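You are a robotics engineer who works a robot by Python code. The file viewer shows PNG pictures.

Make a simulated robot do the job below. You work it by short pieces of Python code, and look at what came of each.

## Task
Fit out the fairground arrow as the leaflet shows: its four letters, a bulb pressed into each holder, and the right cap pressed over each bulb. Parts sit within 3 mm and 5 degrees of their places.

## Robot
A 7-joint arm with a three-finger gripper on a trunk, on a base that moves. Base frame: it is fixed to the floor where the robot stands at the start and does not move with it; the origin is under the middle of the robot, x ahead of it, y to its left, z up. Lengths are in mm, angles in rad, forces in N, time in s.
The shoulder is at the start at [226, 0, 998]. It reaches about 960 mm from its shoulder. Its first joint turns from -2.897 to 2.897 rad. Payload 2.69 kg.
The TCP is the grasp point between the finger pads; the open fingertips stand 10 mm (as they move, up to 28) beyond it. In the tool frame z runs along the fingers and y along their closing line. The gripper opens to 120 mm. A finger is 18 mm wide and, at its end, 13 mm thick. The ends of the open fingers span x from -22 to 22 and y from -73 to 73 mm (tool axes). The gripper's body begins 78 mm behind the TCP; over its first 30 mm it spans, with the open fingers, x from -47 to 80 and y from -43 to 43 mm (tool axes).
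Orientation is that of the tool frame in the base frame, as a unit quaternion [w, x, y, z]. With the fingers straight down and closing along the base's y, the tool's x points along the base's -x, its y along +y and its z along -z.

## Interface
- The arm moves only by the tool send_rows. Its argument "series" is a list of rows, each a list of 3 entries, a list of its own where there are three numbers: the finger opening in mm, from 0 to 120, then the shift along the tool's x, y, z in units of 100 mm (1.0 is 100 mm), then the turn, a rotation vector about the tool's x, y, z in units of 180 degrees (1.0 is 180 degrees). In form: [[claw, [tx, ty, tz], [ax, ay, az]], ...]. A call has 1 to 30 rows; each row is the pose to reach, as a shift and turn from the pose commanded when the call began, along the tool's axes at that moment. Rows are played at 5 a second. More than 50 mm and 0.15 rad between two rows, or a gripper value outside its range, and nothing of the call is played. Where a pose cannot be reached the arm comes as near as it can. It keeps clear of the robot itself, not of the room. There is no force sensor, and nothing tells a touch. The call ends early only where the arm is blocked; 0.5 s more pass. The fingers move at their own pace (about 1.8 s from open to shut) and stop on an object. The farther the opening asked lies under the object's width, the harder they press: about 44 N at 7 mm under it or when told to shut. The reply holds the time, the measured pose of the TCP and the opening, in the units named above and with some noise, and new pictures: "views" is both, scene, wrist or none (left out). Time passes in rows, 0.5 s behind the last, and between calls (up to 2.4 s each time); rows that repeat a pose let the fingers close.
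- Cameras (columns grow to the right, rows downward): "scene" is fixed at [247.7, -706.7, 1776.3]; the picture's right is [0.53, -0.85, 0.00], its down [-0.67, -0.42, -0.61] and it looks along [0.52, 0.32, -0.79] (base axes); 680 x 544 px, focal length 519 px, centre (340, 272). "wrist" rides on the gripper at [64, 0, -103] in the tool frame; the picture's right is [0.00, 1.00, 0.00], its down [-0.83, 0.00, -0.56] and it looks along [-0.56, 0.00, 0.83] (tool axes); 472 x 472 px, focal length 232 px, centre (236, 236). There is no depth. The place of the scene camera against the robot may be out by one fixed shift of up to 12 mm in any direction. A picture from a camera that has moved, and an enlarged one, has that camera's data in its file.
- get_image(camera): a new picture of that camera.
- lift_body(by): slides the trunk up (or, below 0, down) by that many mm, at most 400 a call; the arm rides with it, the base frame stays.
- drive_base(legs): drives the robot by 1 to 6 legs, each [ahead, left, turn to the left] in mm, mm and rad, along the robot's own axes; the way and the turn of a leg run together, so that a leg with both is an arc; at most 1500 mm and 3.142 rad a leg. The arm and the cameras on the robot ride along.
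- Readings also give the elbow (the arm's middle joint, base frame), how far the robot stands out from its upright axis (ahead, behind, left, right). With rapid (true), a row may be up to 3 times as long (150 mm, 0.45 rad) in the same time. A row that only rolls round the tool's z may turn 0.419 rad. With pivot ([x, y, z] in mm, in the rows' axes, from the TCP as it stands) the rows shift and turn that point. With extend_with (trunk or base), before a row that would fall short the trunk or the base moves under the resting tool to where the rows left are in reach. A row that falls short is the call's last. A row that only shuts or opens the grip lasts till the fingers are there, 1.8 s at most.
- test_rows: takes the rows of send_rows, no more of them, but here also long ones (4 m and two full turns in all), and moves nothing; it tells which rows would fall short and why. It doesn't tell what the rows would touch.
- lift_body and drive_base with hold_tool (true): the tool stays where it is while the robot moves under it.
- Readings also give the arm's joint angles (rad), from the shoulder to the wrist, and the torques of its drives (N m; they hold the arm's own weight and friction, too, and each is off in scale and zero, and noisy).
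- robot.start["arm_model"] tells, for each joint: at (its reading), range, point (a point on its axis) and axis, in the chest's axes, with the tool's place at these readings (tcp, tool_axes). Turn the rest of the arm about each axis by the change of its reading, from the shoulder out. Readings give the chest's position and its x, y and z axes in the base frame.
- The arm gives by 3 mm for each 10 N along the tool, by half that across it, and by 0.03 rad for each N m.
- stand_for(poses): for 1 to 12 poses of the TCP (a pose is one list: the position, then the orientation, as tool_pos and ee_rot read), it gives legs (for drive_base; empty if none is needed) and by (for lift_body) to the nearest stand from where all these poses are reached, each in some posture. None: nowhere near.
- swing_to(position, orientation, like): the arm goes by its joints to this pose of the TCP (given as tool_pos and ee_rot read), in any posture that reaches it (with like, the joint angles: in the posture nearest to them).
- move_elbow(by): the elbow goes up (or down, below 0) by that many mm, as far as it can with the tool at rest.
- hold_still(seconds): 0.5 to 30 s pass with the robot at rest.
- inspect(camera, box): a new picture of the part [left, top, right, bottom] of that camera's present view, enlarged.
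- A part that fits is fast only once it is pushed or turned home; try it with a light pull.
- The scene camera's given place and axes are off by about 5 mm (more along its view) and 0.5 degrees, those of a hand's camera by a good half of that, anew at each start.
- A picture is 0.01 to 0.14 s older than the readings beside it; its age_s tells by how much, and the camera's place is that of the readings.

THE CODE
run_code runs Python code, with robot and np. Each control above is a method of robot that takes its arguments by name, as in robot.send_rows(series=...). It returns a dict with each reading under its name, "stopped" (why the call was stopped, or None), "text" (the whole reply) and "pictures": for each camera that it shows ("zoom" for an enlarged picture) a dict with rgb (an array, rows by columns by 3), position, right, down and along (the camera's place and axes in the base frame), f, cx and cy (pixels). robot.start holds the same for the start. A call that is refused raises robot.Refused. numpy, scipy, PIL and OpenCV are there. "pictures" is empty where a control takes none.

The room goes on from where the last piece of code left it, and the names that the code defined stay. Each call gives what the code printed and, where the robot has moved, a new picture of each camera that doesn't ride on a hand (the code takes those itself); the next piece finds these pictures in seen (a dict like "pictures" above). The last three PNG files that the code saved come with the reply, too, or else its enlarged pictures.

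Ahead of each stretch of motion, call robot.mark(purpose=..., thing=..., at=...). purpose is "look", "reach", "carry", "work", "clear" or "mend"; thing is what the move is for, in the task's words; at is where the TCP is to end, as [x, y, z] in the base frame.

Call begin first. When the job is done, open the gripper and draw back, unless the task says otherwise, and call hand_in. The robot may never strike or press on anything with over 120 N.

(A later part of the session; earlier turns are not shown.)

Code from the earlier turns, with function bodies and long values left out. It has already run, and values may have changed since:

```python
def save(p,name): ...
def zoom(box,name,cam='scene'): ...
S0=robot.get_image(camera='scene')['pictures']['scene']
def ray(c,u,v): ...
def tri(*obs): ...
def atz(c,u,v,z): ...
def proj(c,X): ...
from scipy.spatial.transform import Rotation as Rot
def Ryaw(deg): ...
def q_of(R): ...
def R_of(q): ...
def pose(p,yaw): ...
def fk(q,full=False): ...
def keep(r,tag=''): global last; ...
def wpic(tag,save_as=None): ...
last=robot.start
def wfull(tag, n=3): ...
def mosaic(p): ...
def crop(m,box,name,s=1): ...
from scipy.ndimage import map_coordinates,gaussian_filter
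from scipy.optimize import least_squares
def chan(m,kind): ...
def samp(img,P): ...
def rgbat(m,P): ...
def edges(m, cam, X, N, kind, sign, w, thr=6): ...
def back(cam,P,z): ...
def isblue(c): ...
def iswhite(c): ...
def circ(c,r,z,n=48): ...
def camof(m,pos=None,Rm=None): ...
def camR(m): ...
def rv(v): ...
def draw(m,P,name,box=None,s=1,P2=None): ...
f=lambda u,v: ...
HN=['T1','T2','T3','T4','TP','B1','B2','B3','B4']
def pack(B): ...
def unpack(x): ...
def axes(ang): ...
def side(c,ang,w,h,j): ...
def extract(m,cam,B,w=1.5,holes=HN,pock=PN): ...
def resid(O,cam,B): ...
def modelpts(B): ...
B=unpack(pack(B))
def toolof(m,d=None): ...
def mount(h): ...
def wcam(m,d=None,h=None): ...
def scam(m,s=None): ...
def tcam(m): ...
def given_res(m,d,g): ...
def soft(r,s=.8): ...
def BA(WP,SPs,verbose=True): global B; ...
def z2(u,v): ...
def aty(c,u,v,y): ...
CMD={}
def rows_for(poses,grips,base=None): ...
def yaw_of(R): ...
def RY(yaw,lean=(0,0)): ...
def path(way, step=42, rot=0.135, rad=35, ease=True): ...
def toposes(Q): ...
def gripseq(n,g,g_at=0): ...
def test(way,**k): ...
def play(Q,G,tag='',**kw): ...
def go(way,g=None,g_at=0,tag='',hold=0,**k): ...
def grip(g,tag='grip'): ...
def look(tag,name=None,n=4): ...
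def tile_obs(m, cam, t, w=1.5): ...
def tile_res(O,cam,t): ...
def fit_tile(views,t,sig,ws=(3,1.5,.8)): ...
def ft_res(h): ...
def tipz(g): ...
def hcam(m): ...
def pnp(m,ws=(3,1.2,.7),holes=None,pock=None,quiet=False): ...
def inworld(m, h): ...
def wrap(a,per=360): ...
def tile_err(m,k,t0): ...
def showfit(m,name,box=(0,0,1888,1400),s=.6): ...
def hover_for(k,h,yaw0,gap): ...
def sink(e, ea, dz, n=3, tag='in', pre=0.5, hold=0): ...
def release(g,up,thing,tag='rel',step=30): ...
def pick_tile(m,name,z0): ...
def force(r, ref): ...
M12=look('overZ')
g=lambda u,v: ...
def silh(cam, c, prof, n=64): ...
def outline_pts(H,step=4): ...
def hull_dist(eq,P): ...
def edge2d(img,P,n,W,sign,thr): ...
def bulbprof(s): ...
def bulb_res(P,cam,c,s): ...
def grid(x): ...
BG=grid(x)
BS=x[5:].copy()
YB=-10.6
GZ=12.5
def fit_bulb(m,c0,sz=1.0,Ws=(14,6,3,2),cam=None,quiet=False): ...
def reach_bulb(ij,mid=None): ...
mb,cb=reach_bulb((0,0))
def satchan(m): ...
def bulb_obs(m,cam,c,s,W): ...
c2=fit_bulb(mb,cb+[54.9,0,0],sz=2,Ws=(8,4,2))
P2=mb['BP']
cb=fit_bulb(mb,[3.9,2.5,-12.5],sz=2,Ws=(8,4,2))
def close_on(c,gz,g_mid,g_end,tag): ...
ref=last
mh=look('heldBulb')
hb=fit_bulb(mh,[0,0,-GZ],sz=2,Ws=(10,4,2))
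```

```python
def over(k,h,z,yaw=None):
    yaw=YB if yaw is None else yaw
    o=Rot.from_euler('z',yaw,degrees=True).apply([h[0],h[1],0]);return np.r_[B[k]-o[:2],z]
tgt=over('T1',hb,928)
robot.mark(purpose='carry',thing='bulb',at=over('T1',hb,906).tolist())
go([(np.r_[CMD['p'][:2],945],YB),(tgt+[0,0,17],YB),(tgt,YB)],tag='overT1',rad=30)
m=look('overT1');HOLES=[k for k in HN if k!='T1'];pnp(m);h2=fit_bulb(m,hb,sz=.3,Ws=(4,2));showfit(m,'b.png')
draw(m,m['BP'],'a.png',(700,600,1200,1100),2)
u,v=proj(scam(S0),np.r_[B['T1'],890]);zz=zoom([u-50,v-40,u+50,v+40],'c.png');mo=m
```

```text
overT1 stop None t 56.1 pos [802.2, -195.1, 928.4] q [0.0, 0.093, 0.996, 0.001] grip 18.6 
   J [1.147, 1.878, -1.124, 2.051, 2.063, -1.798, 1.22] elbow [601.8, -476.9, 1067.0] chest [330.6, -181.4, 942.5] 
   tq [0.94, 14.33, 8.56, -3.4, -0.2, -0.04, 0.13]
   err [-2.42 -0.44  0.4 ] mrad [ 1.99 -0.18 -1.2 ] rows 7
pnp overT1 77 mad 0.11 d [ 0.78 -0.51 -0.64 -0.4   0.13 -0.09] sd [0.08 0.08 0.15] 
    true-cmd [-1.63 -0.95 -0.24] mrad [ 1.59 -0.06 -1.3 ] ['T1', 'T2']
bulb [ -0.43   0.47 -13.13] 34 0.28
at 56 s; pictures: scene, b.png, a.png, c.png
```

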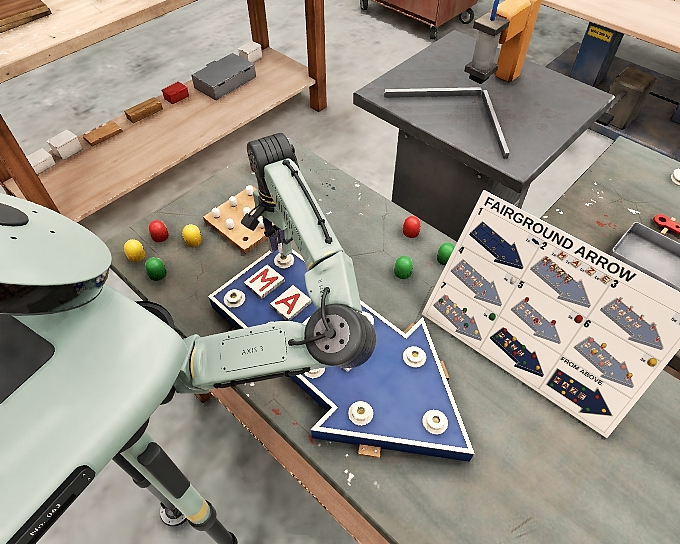

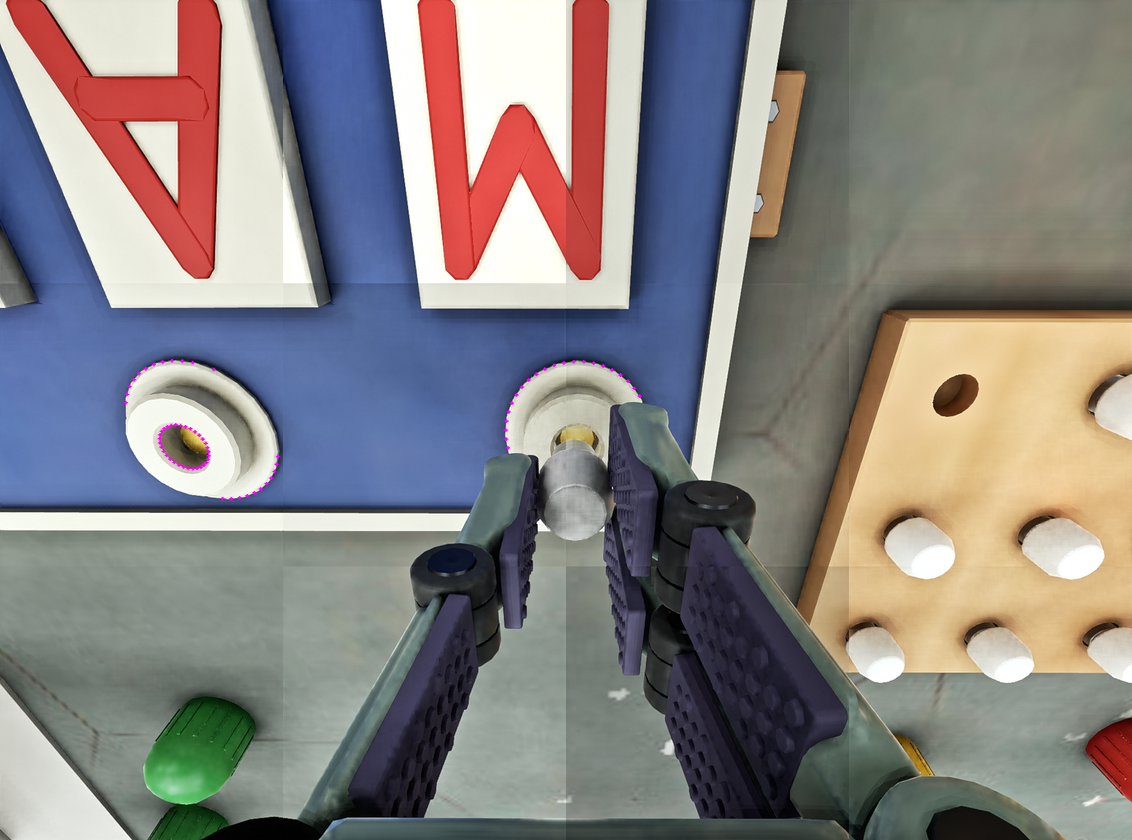

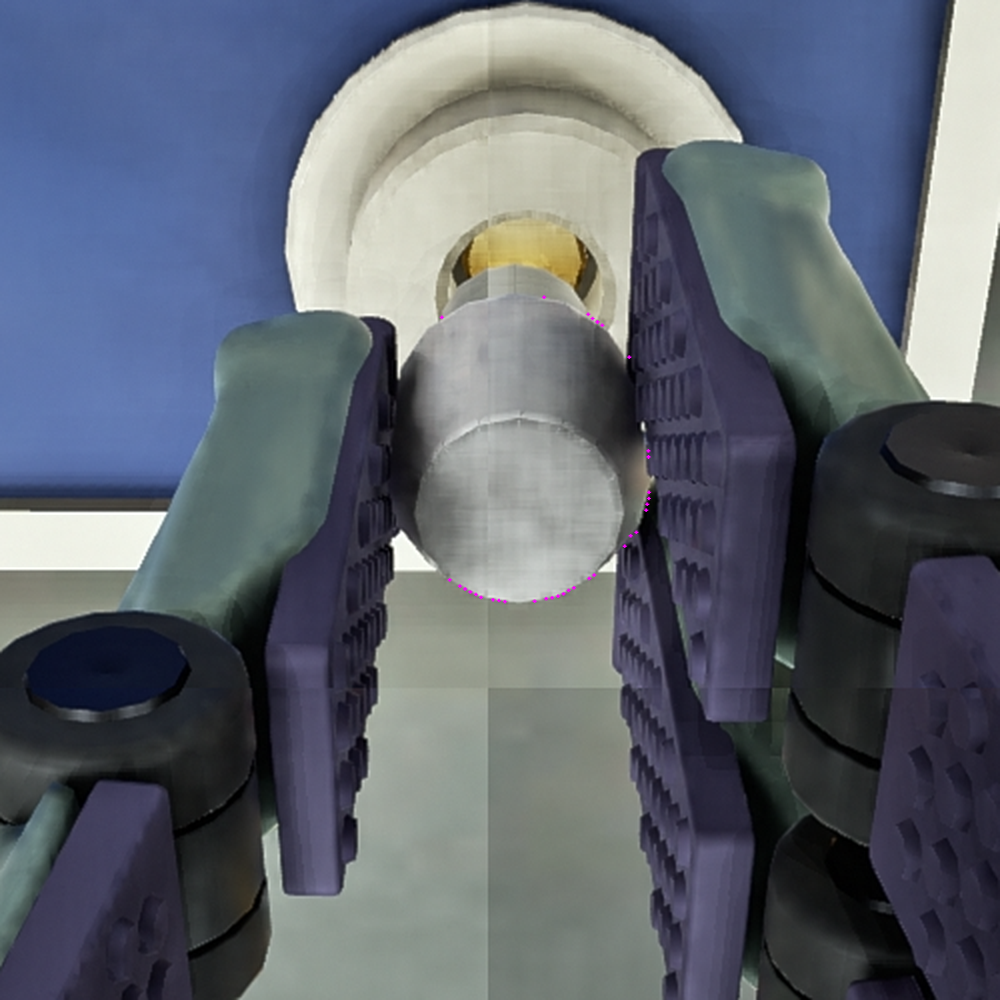

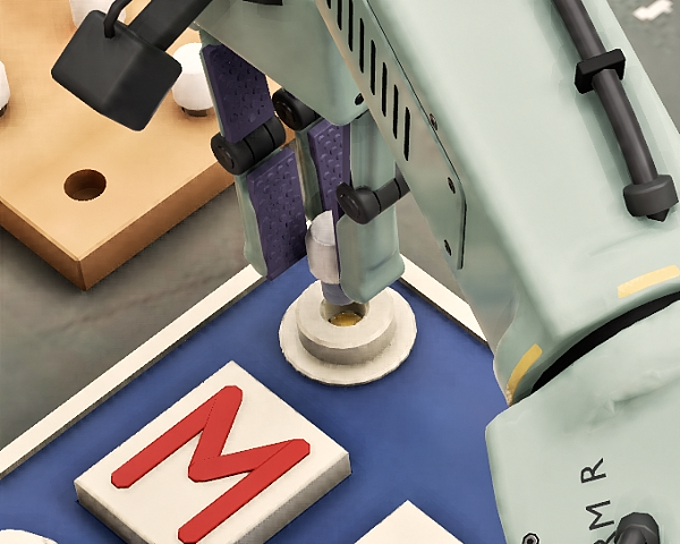

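```python
c=hcam(mo);p,d=ray(c,700+513/2,600+265/2)
for r_ in (6,6.5,6.8): print(r_,p+d*((hb[0]-r_)-p[0])/d[0]-hb)
sc=scam(zz);Xb=inworld(mo,hb);print('bulb top',Xb,'holder',B['T1'],B['zb']+B['ht'])
P=np.vstack([proj(sc,circ(Xb,6.5,Xb[2]-L,24)[0]) for L in (32,)]+[proj(sc,circ(Xb,7.4,Xb[2],24)[0])])
draw(zz,P,'a.png',(260,180,430,400),4.5,P2=proj(sc,circ(B['T1'],7,B['zb']+B['ht'],24)[0]))
draw(mo,np.vstack([proj(c,circ(hb,6.5,hb[2]-32,36)[0])]),'b.png',(850,650,1070,920),4,P2=proj(wcam(mo),circ(B['T1'],7,B['zb']+B['ht'],36)[0]))
# hole depth and collar from an earlier close view
c=wcam(M12);g=lambda u,v:(1200+u/2,v/2)
draw(M12,np.vstack([proj(c,circ(B['T3'],7,z,48)[0]) for z in(870.3,860.3)]),'c.png',(1200,0,1700,480),2,P2=np.vstack([proj(c,circ(B['T3'],r_,z,48)[0]) for r_,z in((8,871.3),(16,871.3),(17,870.3),(17,859.5))]))
```

```text
6 [ -6.    -0.18 -32.34]
6.5 [ -6.5   -0.19 -31.05]
6.8 [ -6.8   -0.2  -30.27]
bulb top [ 802.52 -195.04  914.79] holder [ 804.15 -194.11] 870.3000964545334
at 56 s; pictures: a.png, b.png, c.png
```

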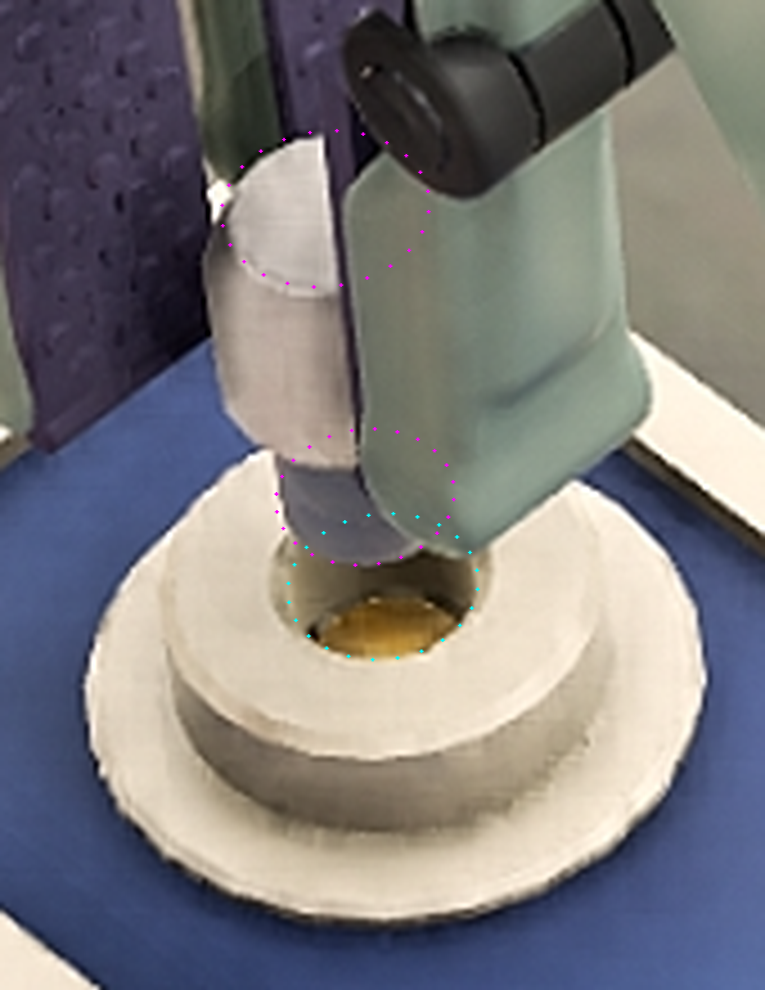

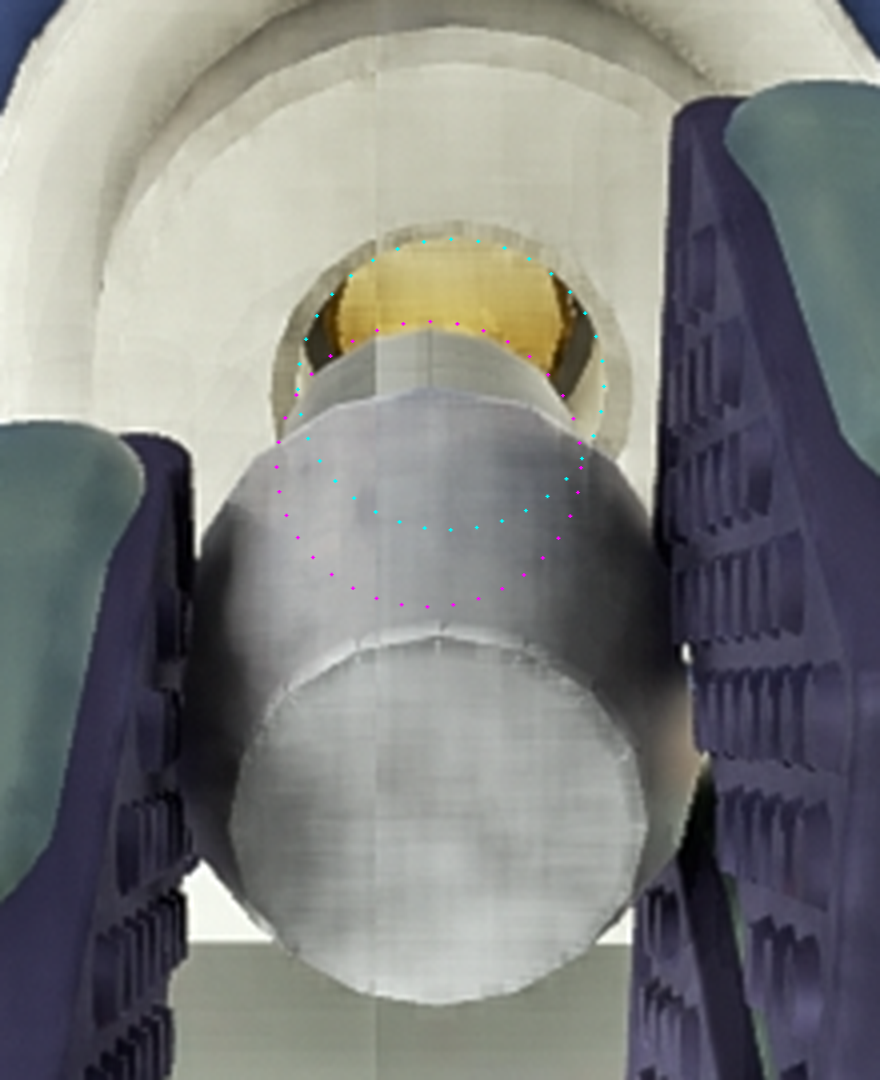

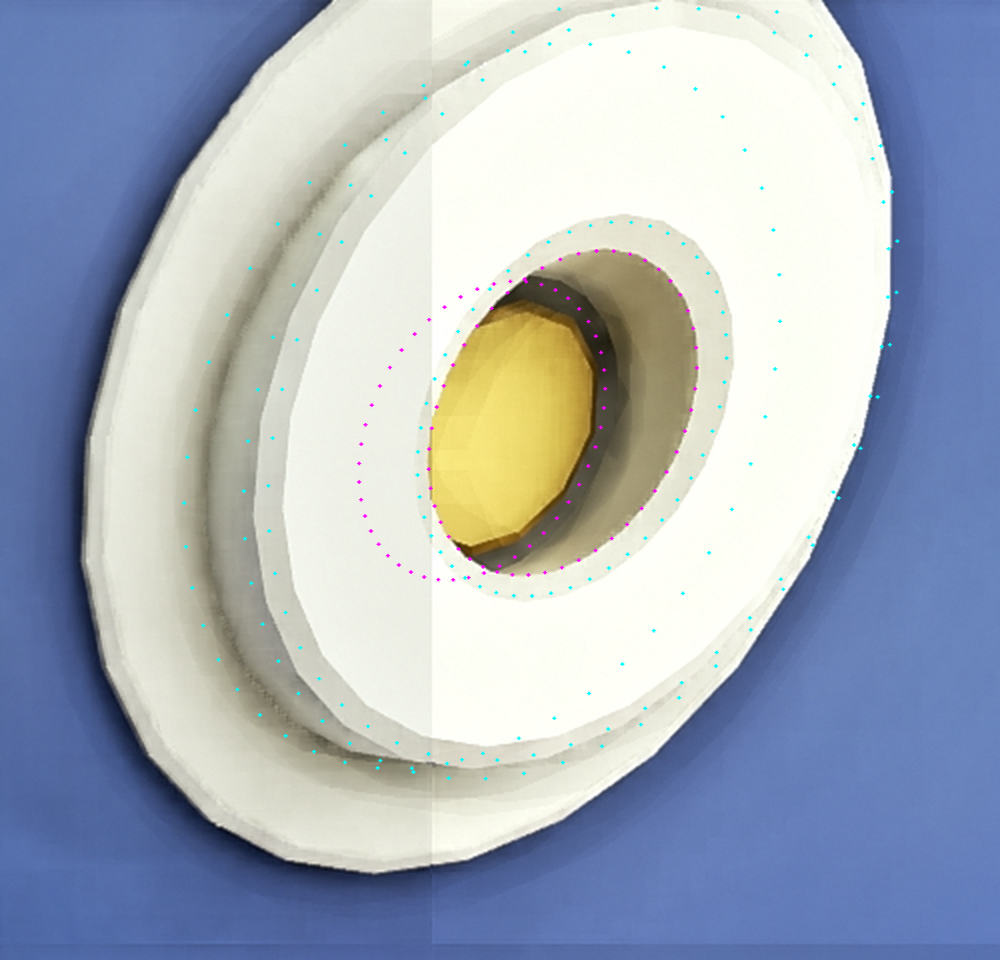

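```python
ZS=893.5
e=np.r_[B['T1'],871.4+31.5]-Xb;print(e)
robot.mark(purpose='work',thing='bulb',at=(CMD['p']+e-[0,0,9.4]).tolist())
ref=last
sink(e,0,9.4+5,n=4,pre=.7,tag='press');print('F',force(last,ref))
m=look('pressT1');pnp(m);print('bulb top',inworld(m,hb));showfit(m,'b.png')
draw(m,outline_pts(silh(hcam(m),hb,bulbprof(BS))[0],8),'a.png',(700,600,1200,1100),2)
zz=zoom([u-30,v-24,u+30,v+24],'c.png')
```

```text
[  1.63   0.93 -11.89]
press stop None t 57.3 pos [803.6, -195.4, 909.0] q [0.001, 0.094, 0.996, 0.0] grip 18.6 
   J [1.143, 1.85, -1.157, 2.079, 2.025, -1.775, 1.23] elbow [601.6, -481.7, 1055.6] chest [329.4, -182.9, 943.7] 
   tq [0.29, 10.3, 2.34, -0.31, -0.57, 0.71, 0.13]
   err [-2.65 -1.67  7.29] mrad [-0.18 -1.99 -3.19] rows 5
F [-1.94 -2.16 21.28]
pnp pressT1 67 mad 0.1 d [ 0.88  0.61  0.09  0.22  1.28 -0.  ] sd [0.07 0.08 0.15] 
    true-cmd [-1.77 -1.06  7.38] mrad [ 0.03 -0.71 -3.2 ] ['T1', 'T2']
bulb top [ 804.03 -194.24  896.11]
at 57 s; pictures: scene, b.png, a.png, c.png
```

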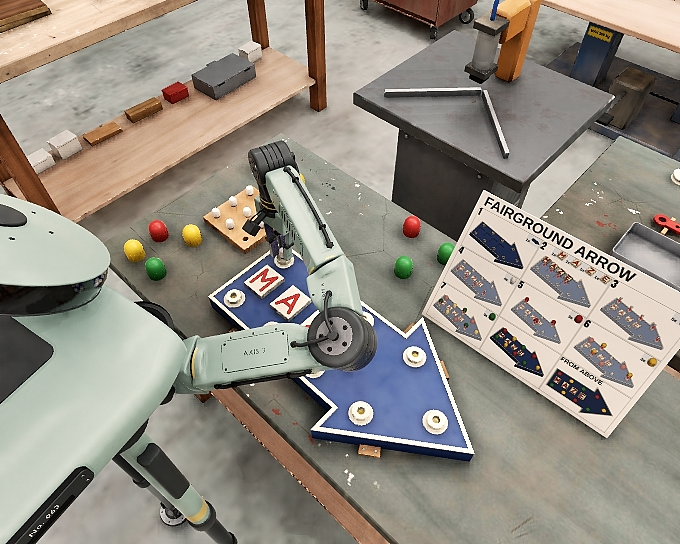

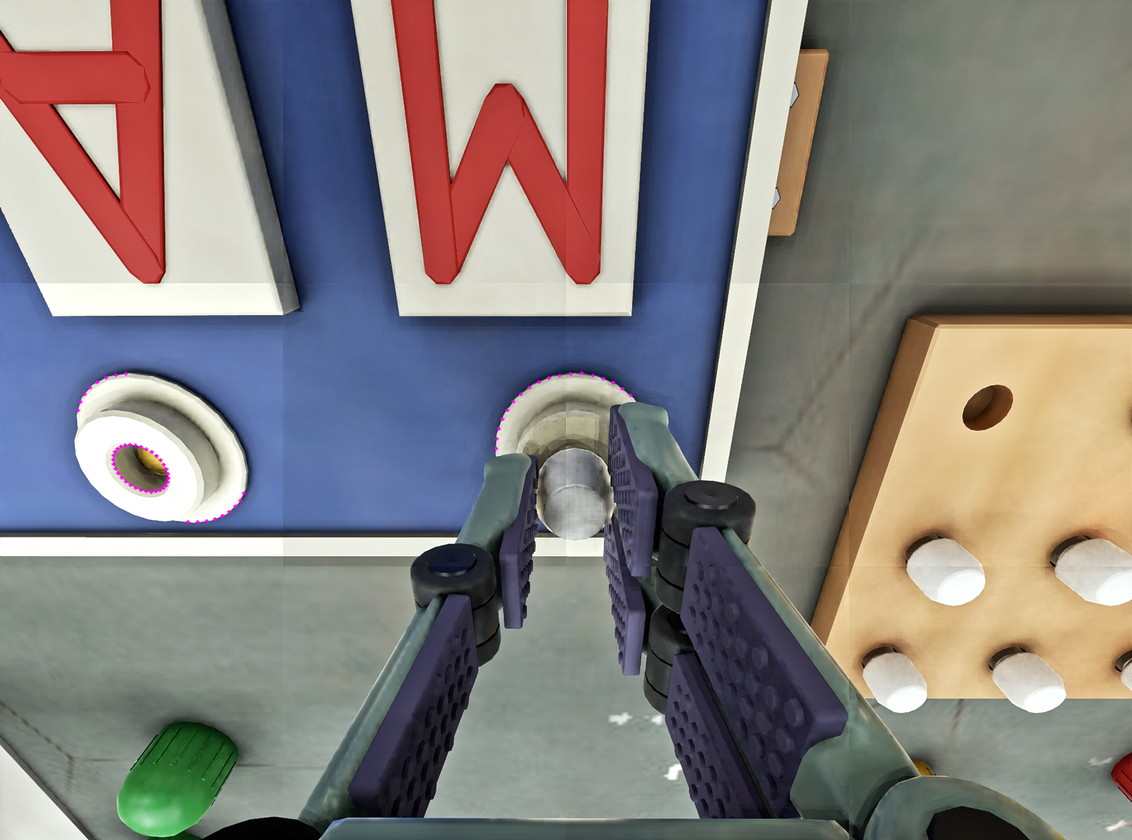

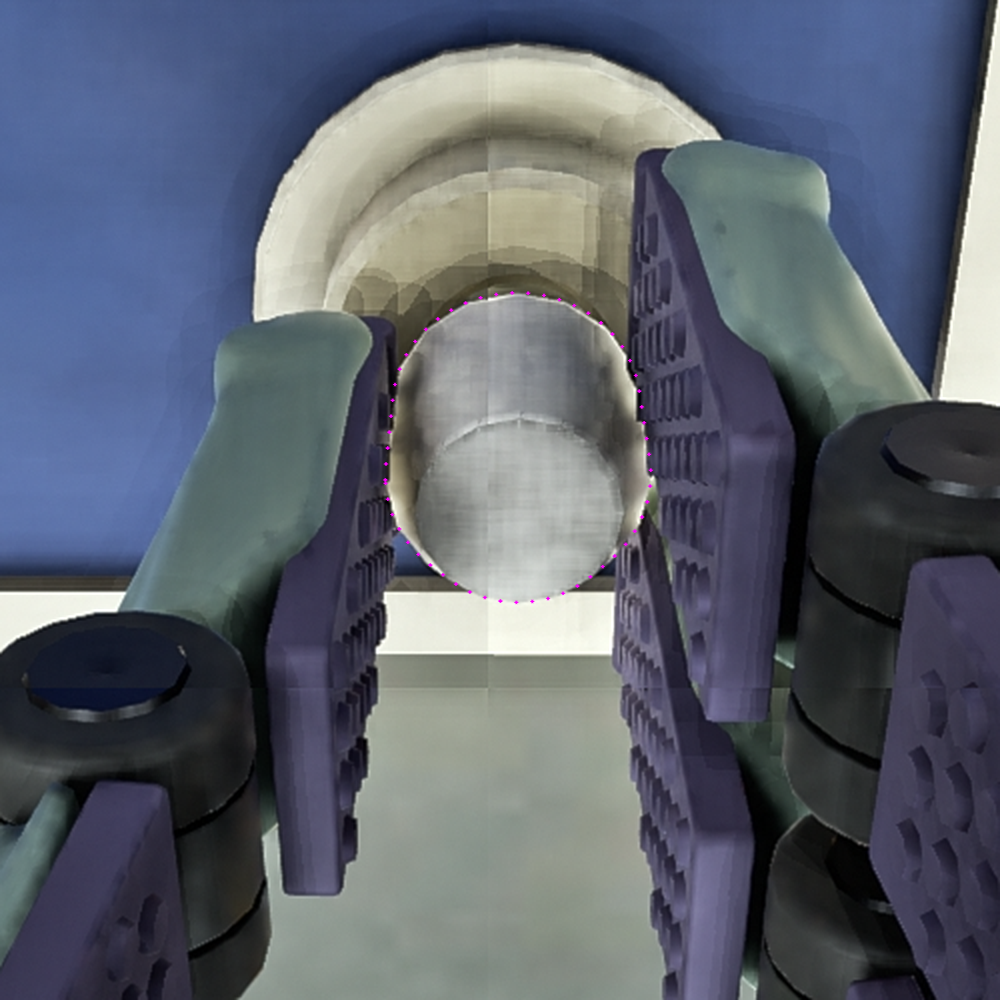

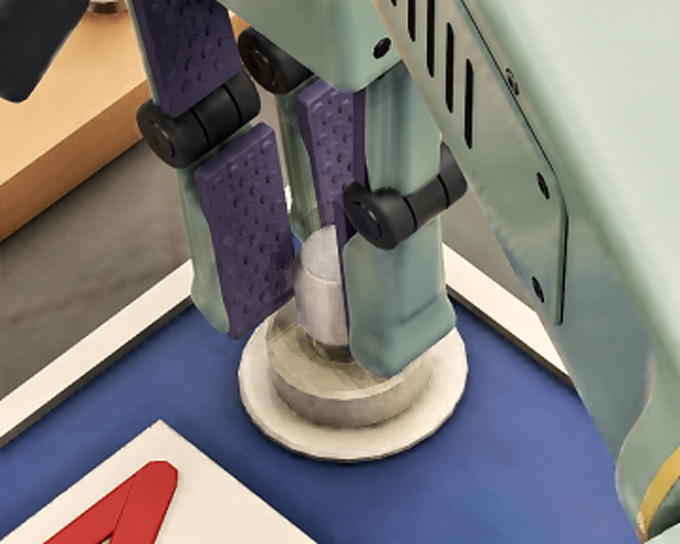

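```python
def dz(d,tag,n=1,hold=0):
    Q=[np.r_[CMD['p']+[0,0,d*(i+1)/n],CMD['yaw'],CMD['lean']] for i in range(n)];Q+=Q[-1:]*hold
    return play(np.array(Q),[CMD['g']]*len(Q),tag)
dz(-4,'more',2);print('F',force(last,ref))
m=look('pressT1b');pnp(m);print('bulb top',inworld(m,hb));h2=fit_bulb(m,hb,sz=1,Ws=(4,2))
draw(m,outline_pts(silh(hcam(m),hb,bulbprof(BS))[0],8),'a.png',(700,600,1200,1100),2)
```

```text
more stop None t 58.0 pos [804.3, -195.5, 906.6] q [0.001, 0.094, 0.996, 0.001] grip 18.6 
   J [1.143, 1.845, -1.161, 2.082, 2.019, -1.773, 1.23] elbow [602.6, -481.7, 1053.1] chest [329.3, -182.8, 943.4] 
   tq [-0.11, 10.28, 0.55, 0.34, -0.68, 0.63, 0.1]
   err [-1.95 -1.77  8.89] mrad [ 1.81 -2.18 -3.19] rows 2
F [-2.04 -2.45 25.74]
pnp pressT1b 60 mad 0.17 d [ 0.24  0.72 -0.02 -0.25  0.76 -0.29] sd [0.07 0.08 0.15] 
    true-cmd [-1.71 -1.05  8.87] mrad [ 1.55 -1.42 -3.49] ['T1', 'T2']
bulb top [ 804.09 -194.22  893.6 ]
bulb [ -0.97   0.32 -11.66] 22 0.44
at 58 s; pictures: scene, a.png
```

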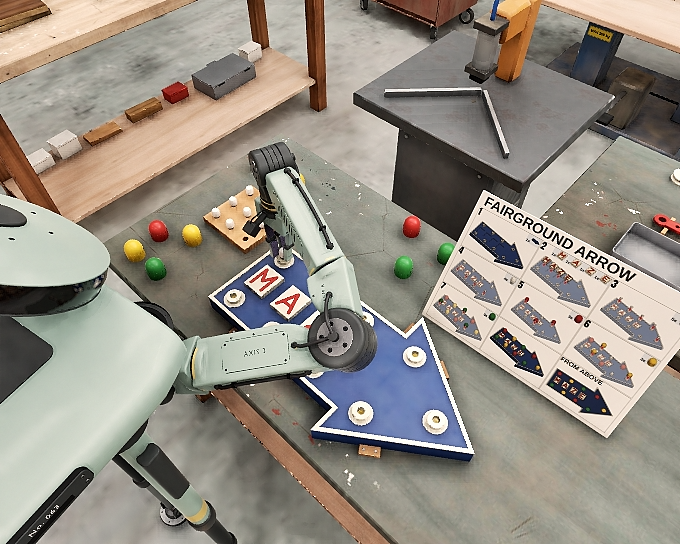

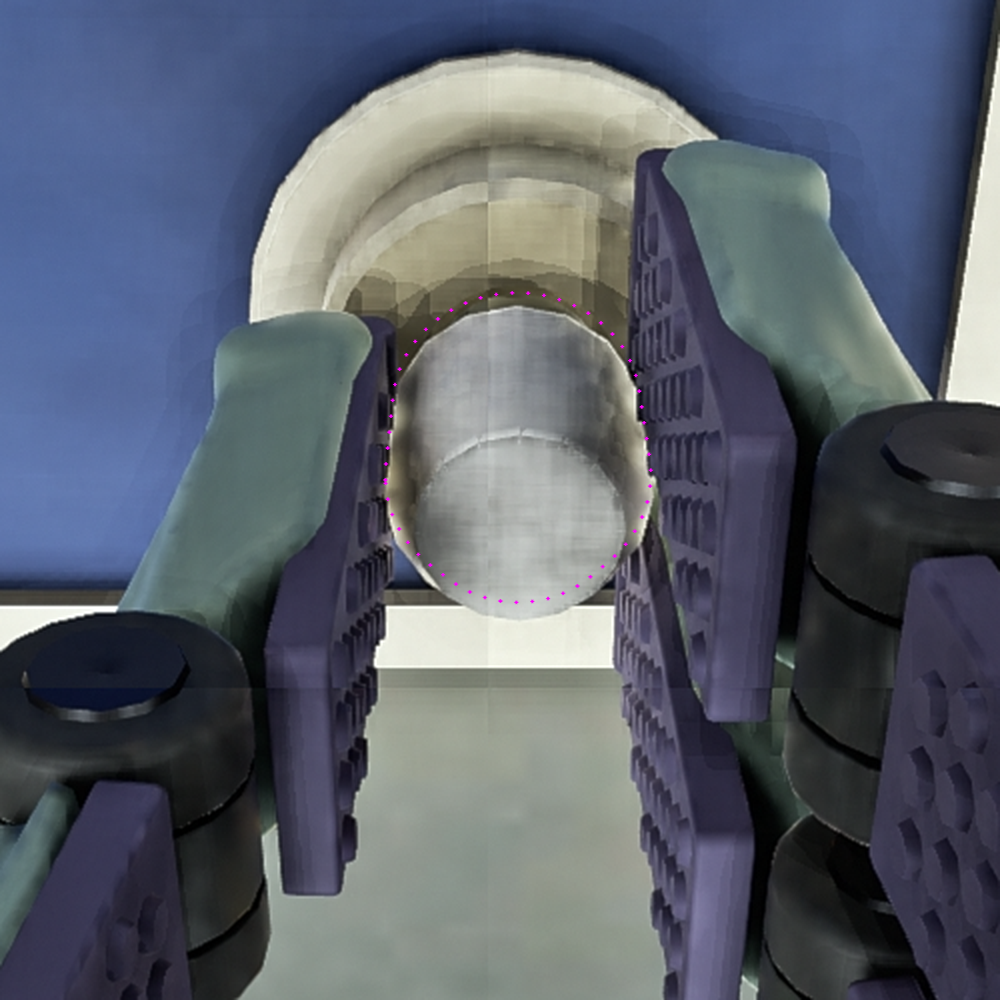

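```python
def bulb_slide(m,h,rng=(-2,7)):
    # height of the held bulb in the hand, x and y as before: best match of its outline to the picture's edges
    cam=hcam(m);L=chan(m,'L');best=[]
    for z in np.arange(rng[0],rng[1],.1):
        H,eq=silh(cam,h+[0,0,z],bulbprof(BS));P=outline_pts(H,2);_,n=hull_dist(eq,P);k=np.abs(n[:,1])>.75
        g=np.abs(samp(L,P[k]+n[k]*.8)-samp(L,P[k]-n[k]*.8));best.append((np.sqrt(g).mean(),z))
    return h+[0,0,max(best)[1]]
h2=bulb_slide(m,hb);print(h2,inworld(m,h2))
dz(8.9+2.2,'pull',2);print('F',force(last,ref))
m=look('pullT1');pnp(m);h3=bulb_slide(m,hb);print(h3,'bulb top',inworld(m,h3))
draw(m,outline_pts(silh(hcam(m),h3,bulbprof(BS))[0],8),'a.png',(700,600,1200,1100),2)
```

```text
[ -0.56   0.45 -10.37] [ 804.08 -194.22  896.2 ]
pull stop None t 58.8 pos [804.0, -194.0, 905.9] q [-0.003, 0.093, 0.996, 0.0] grip 18.6 
   J [1.143, 1.845, -1.159, 2.08, 2.023, -1.777, 1.23] elbow [602.6, -481.7, 1053.1] chest [330.3, -182.4, 942.7] 
   tq [1.13, 15.02, 10.7, -5.51, -1.25, 0.12, 0.08]
   err [-2.25 -0.27 -2.91] mrad [ 0.55  5.97 -1.2 ] rows 2
F [-4.41  0.79 -5.86]
pnp pullT1 65 mad 0.17 d [ 0.47 -0.56 -0.58 -0.18 -0.57 -0.5 ] sd [0.08 0.09 0.15] 
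    true-cmd [-1.78 -0.83 -3.48] mrad [ 0.38  5.4  -1.71] ['T1', 'T2']
[-0.56  0.45 -9.07] bulb top [ 803.95 -194.01  896.25]
at 59 s; pictures: scene, a.png
```

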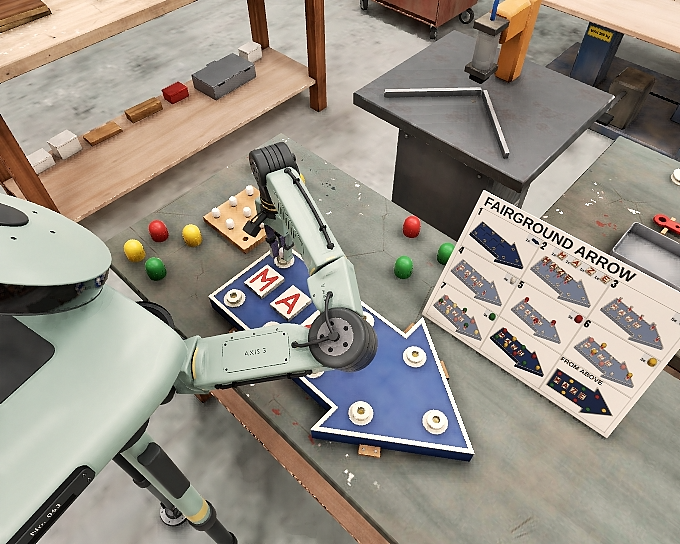

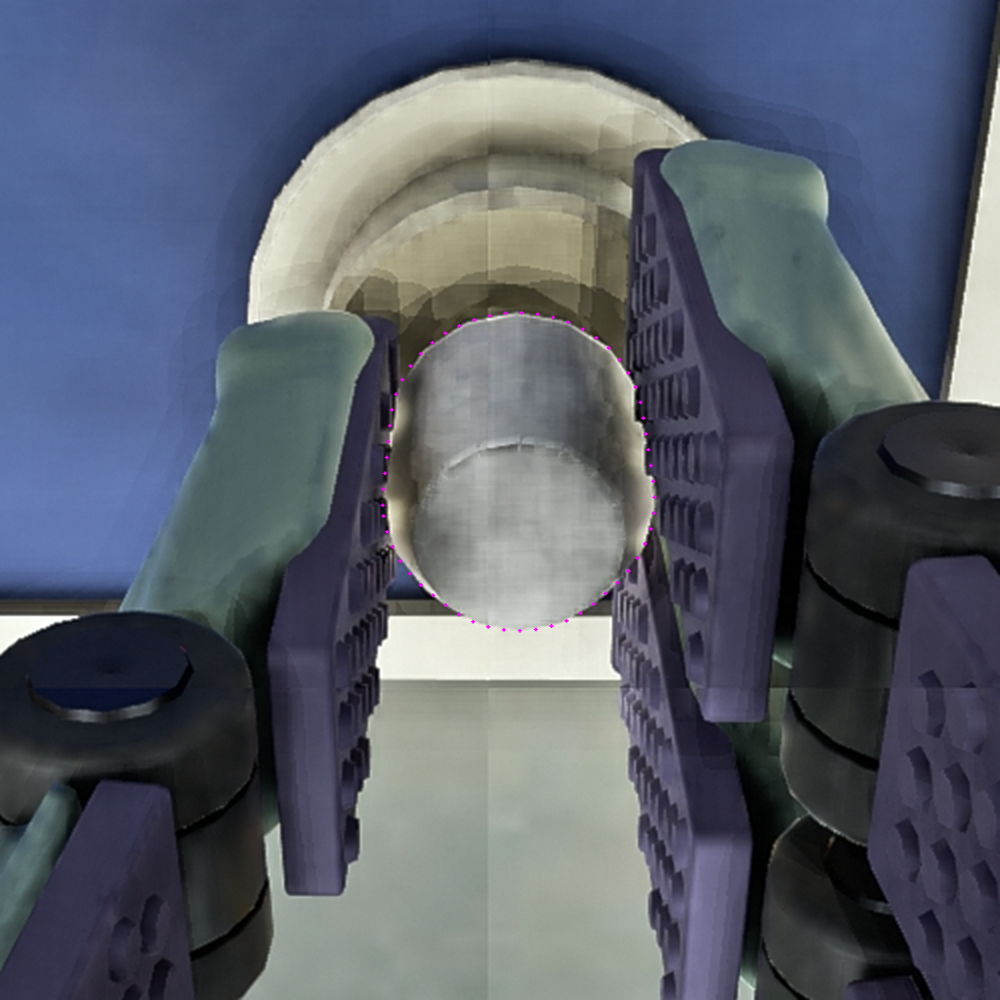

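```python
ZS=896.2;BL=32.5
def reach_bulb(ij):
    b=BG[ij];tgt=b+[0,0,GZ+.7]
    robot.mark(purpose='reach',thing='bulb',at=tgt.tolist())
    way=[(np.r_[b[:2],942],YB),(tgt,YB)]
    go(way,g=36,tag='atBulb',rad=45)
    m=look('atBulb');c=fit_bulb(m,[0,0,-GZ],sz=3,Ws=(22,10,4,2));draw(m,m['BP'],'a.png',(600,600,1300,1200),1)
    assert len(m['BP'])>100 and np.abs(c-[0,0,-GZ]).max()<5,c
    return c
def take_bulb(ij):
    c=reach_bulb(ij)
    close_on(c,GZ,29,12.5,'gripBulb');assert 17.5<last['grip_width']<20.5
    m=look('heldBulb');h=fit_bulb(m,[-.3,.4,-GZ],sz=2,Ws=(10,4,2));draw(m,m['BP'],'a.png',(600,600,1300,1200),1)
    assert len(m['BP'])>70 and np.abs(h-[0,.4,-GZ]).max()<2.5,h
    return h
def carry_bulb(k,h,via=None):
    global HOLES
    tgt=over(k,h,871.4+BL+5.5-h[2])
    way=[(np.r_[CMD['p'][:2],955],YB)]+(via or [])+[(np.r_[tgt[:2],955],YB),(tgt,YB)]
    Q=path(way,rad=32);r=robot.test_rows(series=rows_for(toposes(np.vstack([Q,Q[-1]-[0,0,21,0,0,0]])),[CMD['g']]*(len(Q)+1)));assert 'every row' in r['text'],r['text']
    robot.mark(purpose='carry',thing='bulb',at=over(k,h,ZS-h[2]).tolist())
    go(way,tag='over'+k,rad=32)
    HOLES=[a for a in HOLES if a!=k]
    m=look('over'+k);pnp(m,ws=(4,1.5,.7));h2=bulb_slide(m,h,(-2,2));X=inworld(m,h+[0,0,0])
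    e=np.r_[B[k],871.4+BL]-inworld(m,h-[0,0,BL])-[0,0,BL];print('slide',h2-h,'e',e)
    m['OO']=[[(0,0,outline_pts(silh(hcam(m),h,bulbprof(BS))[0],10))]];showfit(m,'b.png')
    assert any(o[0]=='fl' and o[1]==k for o in m['O']) and abs(h2[2]-h[2])<.8 and np.abs(e[:2]).max()<4 and -10<e[2]<-1
    return e
def press_bulb(k,h,e,over_=7.,pull=1.8):
    ref=last;p0=CMD['p'].copy();seat=e[2]-(871.4+BL-ZS)
    robot.mark(purpose='work',thing='bulb',at=(p0+[e[0],e[1],seat]).tolist())
    zs=[e[2]*.4,e[2]-2,seat,seat-over_*.6,seat-over_,seat-over_,seat-2,seat+pull]
    play(np.array([np.r_[p0+[e[0],e[1],z],CMD['yaw'],CMD['lean']] for z in zs]),[CMD['g']]*len(zs),'press'+k);print('F',force(last,ref))
    m=look('pull'+k);pnp(m);h2=bulb_slide(m,h);X=inworld(m,h2);print('slide',h2-h,'bulb top',X-np.r_[B[k],ZS])
    draw(m,outline_pts(silh(hcam(m),h2,bulbprof(BS))[0],8),'c.png',(700,600,1200,1100),1.4)
    return X[2]-ZS
release(36,945-CMD['p'][2],'bulb')
m=look('afterT1');pnp(m);fit_bulb(m,np.r_[B['T1'],ZS],cam=wcam(m),Ws=(4,2));crop(m,(600,450,1300,1050),'d.png',1.4)
hb=take_bulb((1,0));e=carry_bulb('T2',hb)
```

```text
rel stop None t 60.3 pos [804.6, -194.7, 945.8] q [-0.001, 0.09, 0.996, 0.001] grip 36.3 
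   J [1.134, 1.895, -1.101, 2.014, 2.084, -1.824, 1.204] elbow [600.2, -473.8, 1073.6] chest [330.5, -182.8, 943.8] 
   tq [0.48, 14.29, 7.72, -3.76, -0.15, -0.15, 0.08]
   err [-1.65 -0.97  0.8 ] mrad [2.18 1.81 4.77] rows 3
pnp afterT1 99 mad 0.13 d [ 0.49 -0.41 -1.33 -0.18  0.51  1.28] sd [0.09 0.09 0.12] 
    true-cmd [-1.16 -1.38 -0.53] mrad [2.   2.32 6.05] ['T1', 'T2']
bulb [ 803.85 -193.94  896.49] 67 0.32
atBulb stop None t 61.9 pos [878.8, -74.1, 870.6] q [-0.001, 0.09, 0.996, 0.001] grip 36.3 
   J [0.745, 1.892, -1.381, 1.852, 1.936, -1.656, 1.332] elbow [698.6, -389.4, 1060.8] chest [330.4, -182.4, 943.7] 
   tq [0.93, 16.05, 9.71, -2.28, -0.28, -0.04, 0.11]
   err [ 1.4  -1.63 -1.13] mrad [2.18 1.81 4.77] rows 6
bulb [ -0.79   1.04 -12.11] 137 0.31
gripBulb stop None t 63.3 pos [876.2, -71.5, 872.4] q [-0.001, 0.09, 0.996, 0.001] grip 18.9 
   J [0.744, 1.892, -1.377, 1.854, 1.937, -1.656, 1.337] elbow [703.6, -387.4, 1065.1] chest [330.5, -182.4, 943.6] 
   tq [0.64, 15.83, 9.34, -2.39, -0.24, -0.09, 0.12]
   err [-0.62 -0.2   0.28] mrad [2.18 1.81 4.77] rows 2
bulb [ -0.34   0.48 -12.17] 94 0.29
overT2 stop None t 65.8 pos [781.9, -312.5, 922.4] q [-0.001, 0.089, 0.996, 0.001] grip 18.9 
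   J [1.464, 1.871, -1.14, 2.056, 2.051, -1.789, 0.89] elbow [499.9, -516.3, 1065.7] chest [330.4, -182.4, 943.7] 
   tq [0.42, 14.41, 8.23, -3.44, -0.13, -0.11, 0.17]
   err [-0.28 -0.16  0.83] mrad [2.18 1.81 6.76] rows 10
pnp overT2 93 mad 0.15 d [-0.55 -0.02 -0.42  0.01  0.08  0.43] sd [0.06 0.08 0.08] 
    true-cmd [-0.83 -0.18  0.4 ] mrad [2.19 1.89 7.19] ['T1', 'T2', 'T3']
slide [0. 0. 0.] e [ 0.92  0.08 -5.91]
at 66 s; pictures: scene, d.png, a.png, b.png
```

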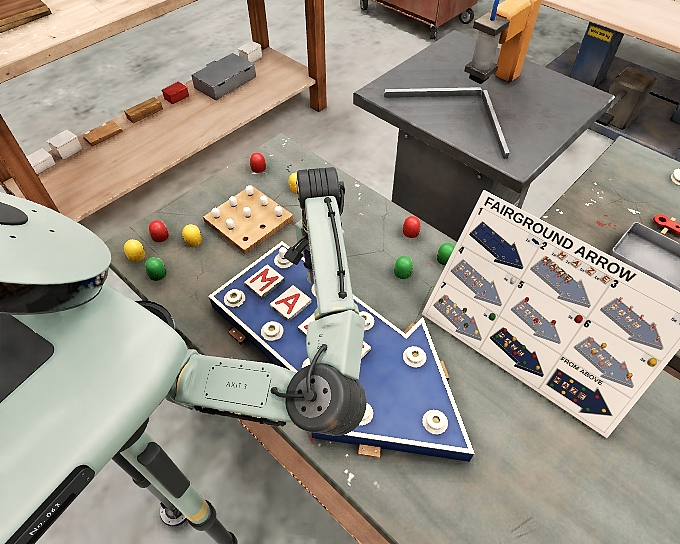

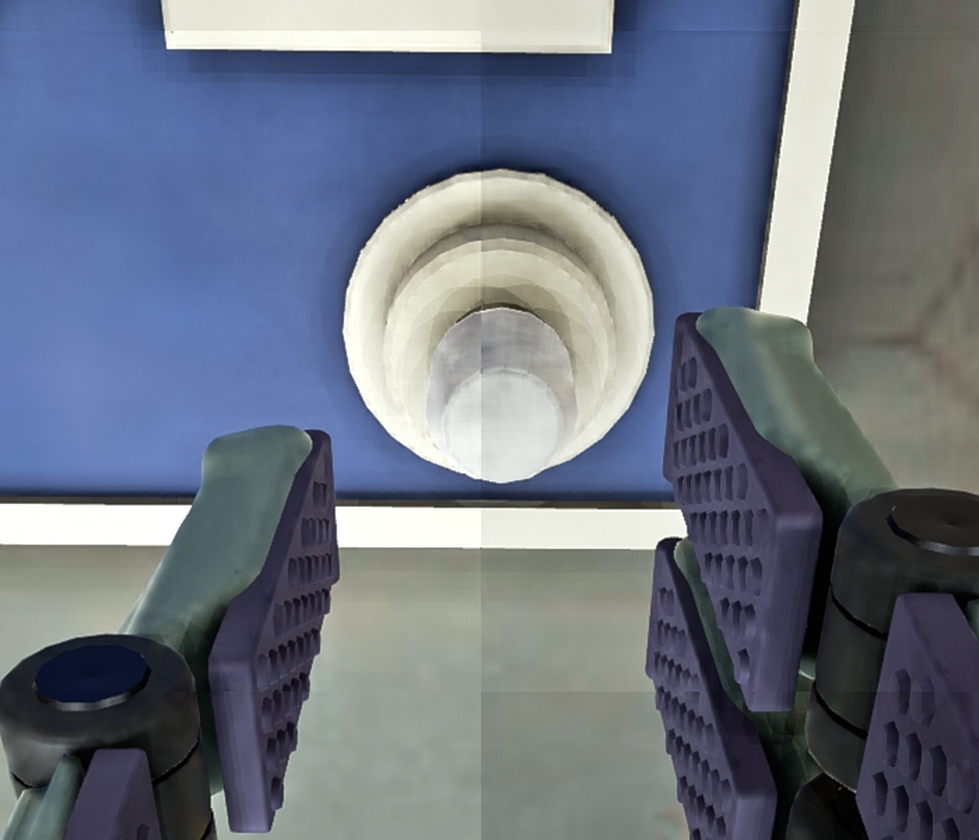

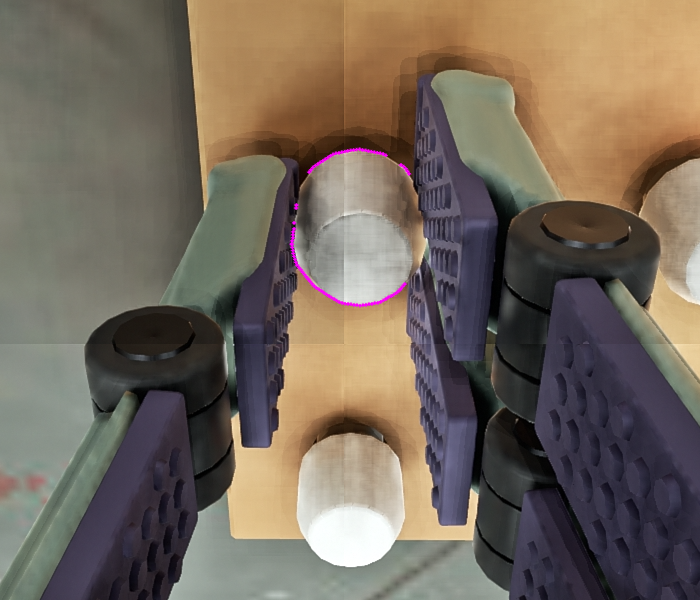

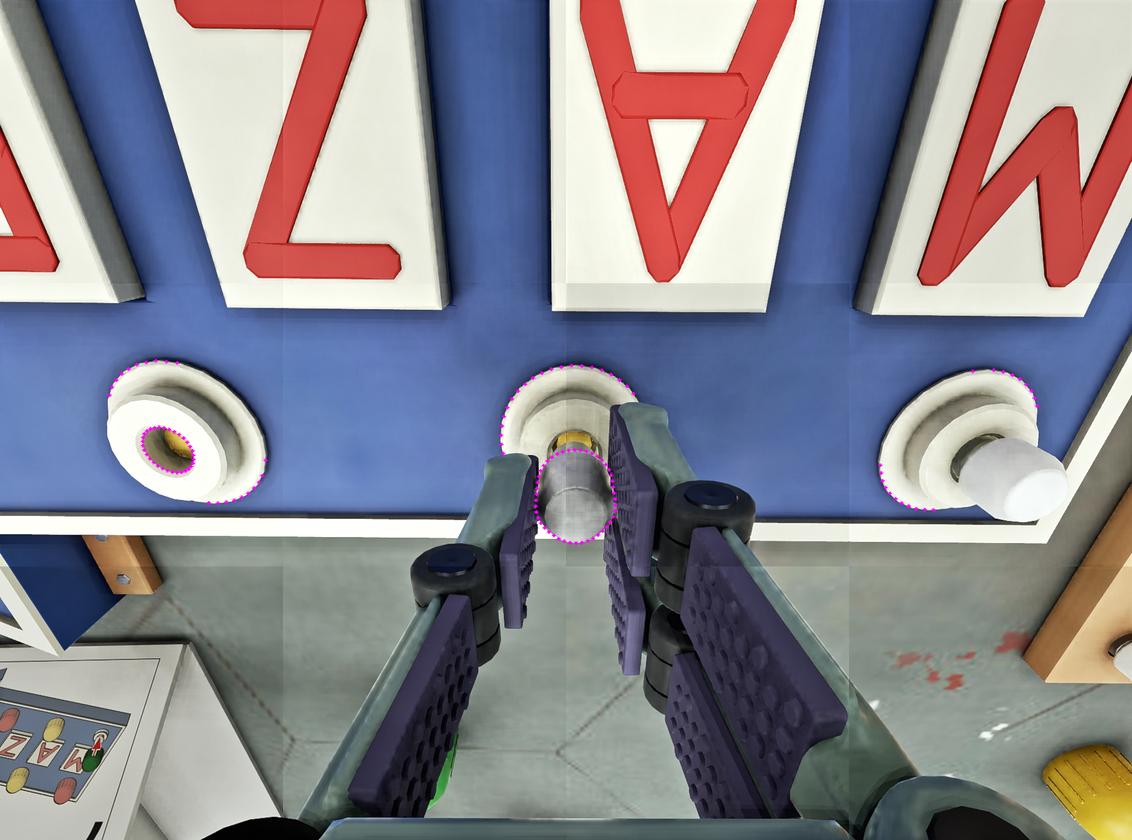

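```python
dzs=press_bulb('T2',hb,e)
```

```text
pressT2 stop None t 67.6 pos [782.7, -311.9, 909.3] q [-0.001, 0.09, 0.996, 0.001] grip 18.9 
   J [1.464, 1.848, -1.159, 2.077, 2.026, -1.777, 0.899] elbow [496.7, -519.0, 1053.7] chest [330.5, -182.4, 943.4] 
   tq [0.85, 14.32, 9.34, -3.4, -0.27, -0.05, 0.13]
   err [-0.39  0.36 -0.47] mrad [2.18 1.81 4.77] rows 8
F [ 0.71  0.15 -2.44]
pnp pullT2 86 mad 0.13 d [-0.89 -0.41 -0.83  0.79  0.05  1.86] sd [0.05 0.08 0.08] 
    true-cmd [-1.28 -0.05 -1.3 ] mrad [2.97 1.86 6.63] ['T1', 'T2', 'T3']
slide [0.  0.  0.3] bulb top [-0.39  0.07  0.4 ]
at 68 s; pictures: scene, c.png
```

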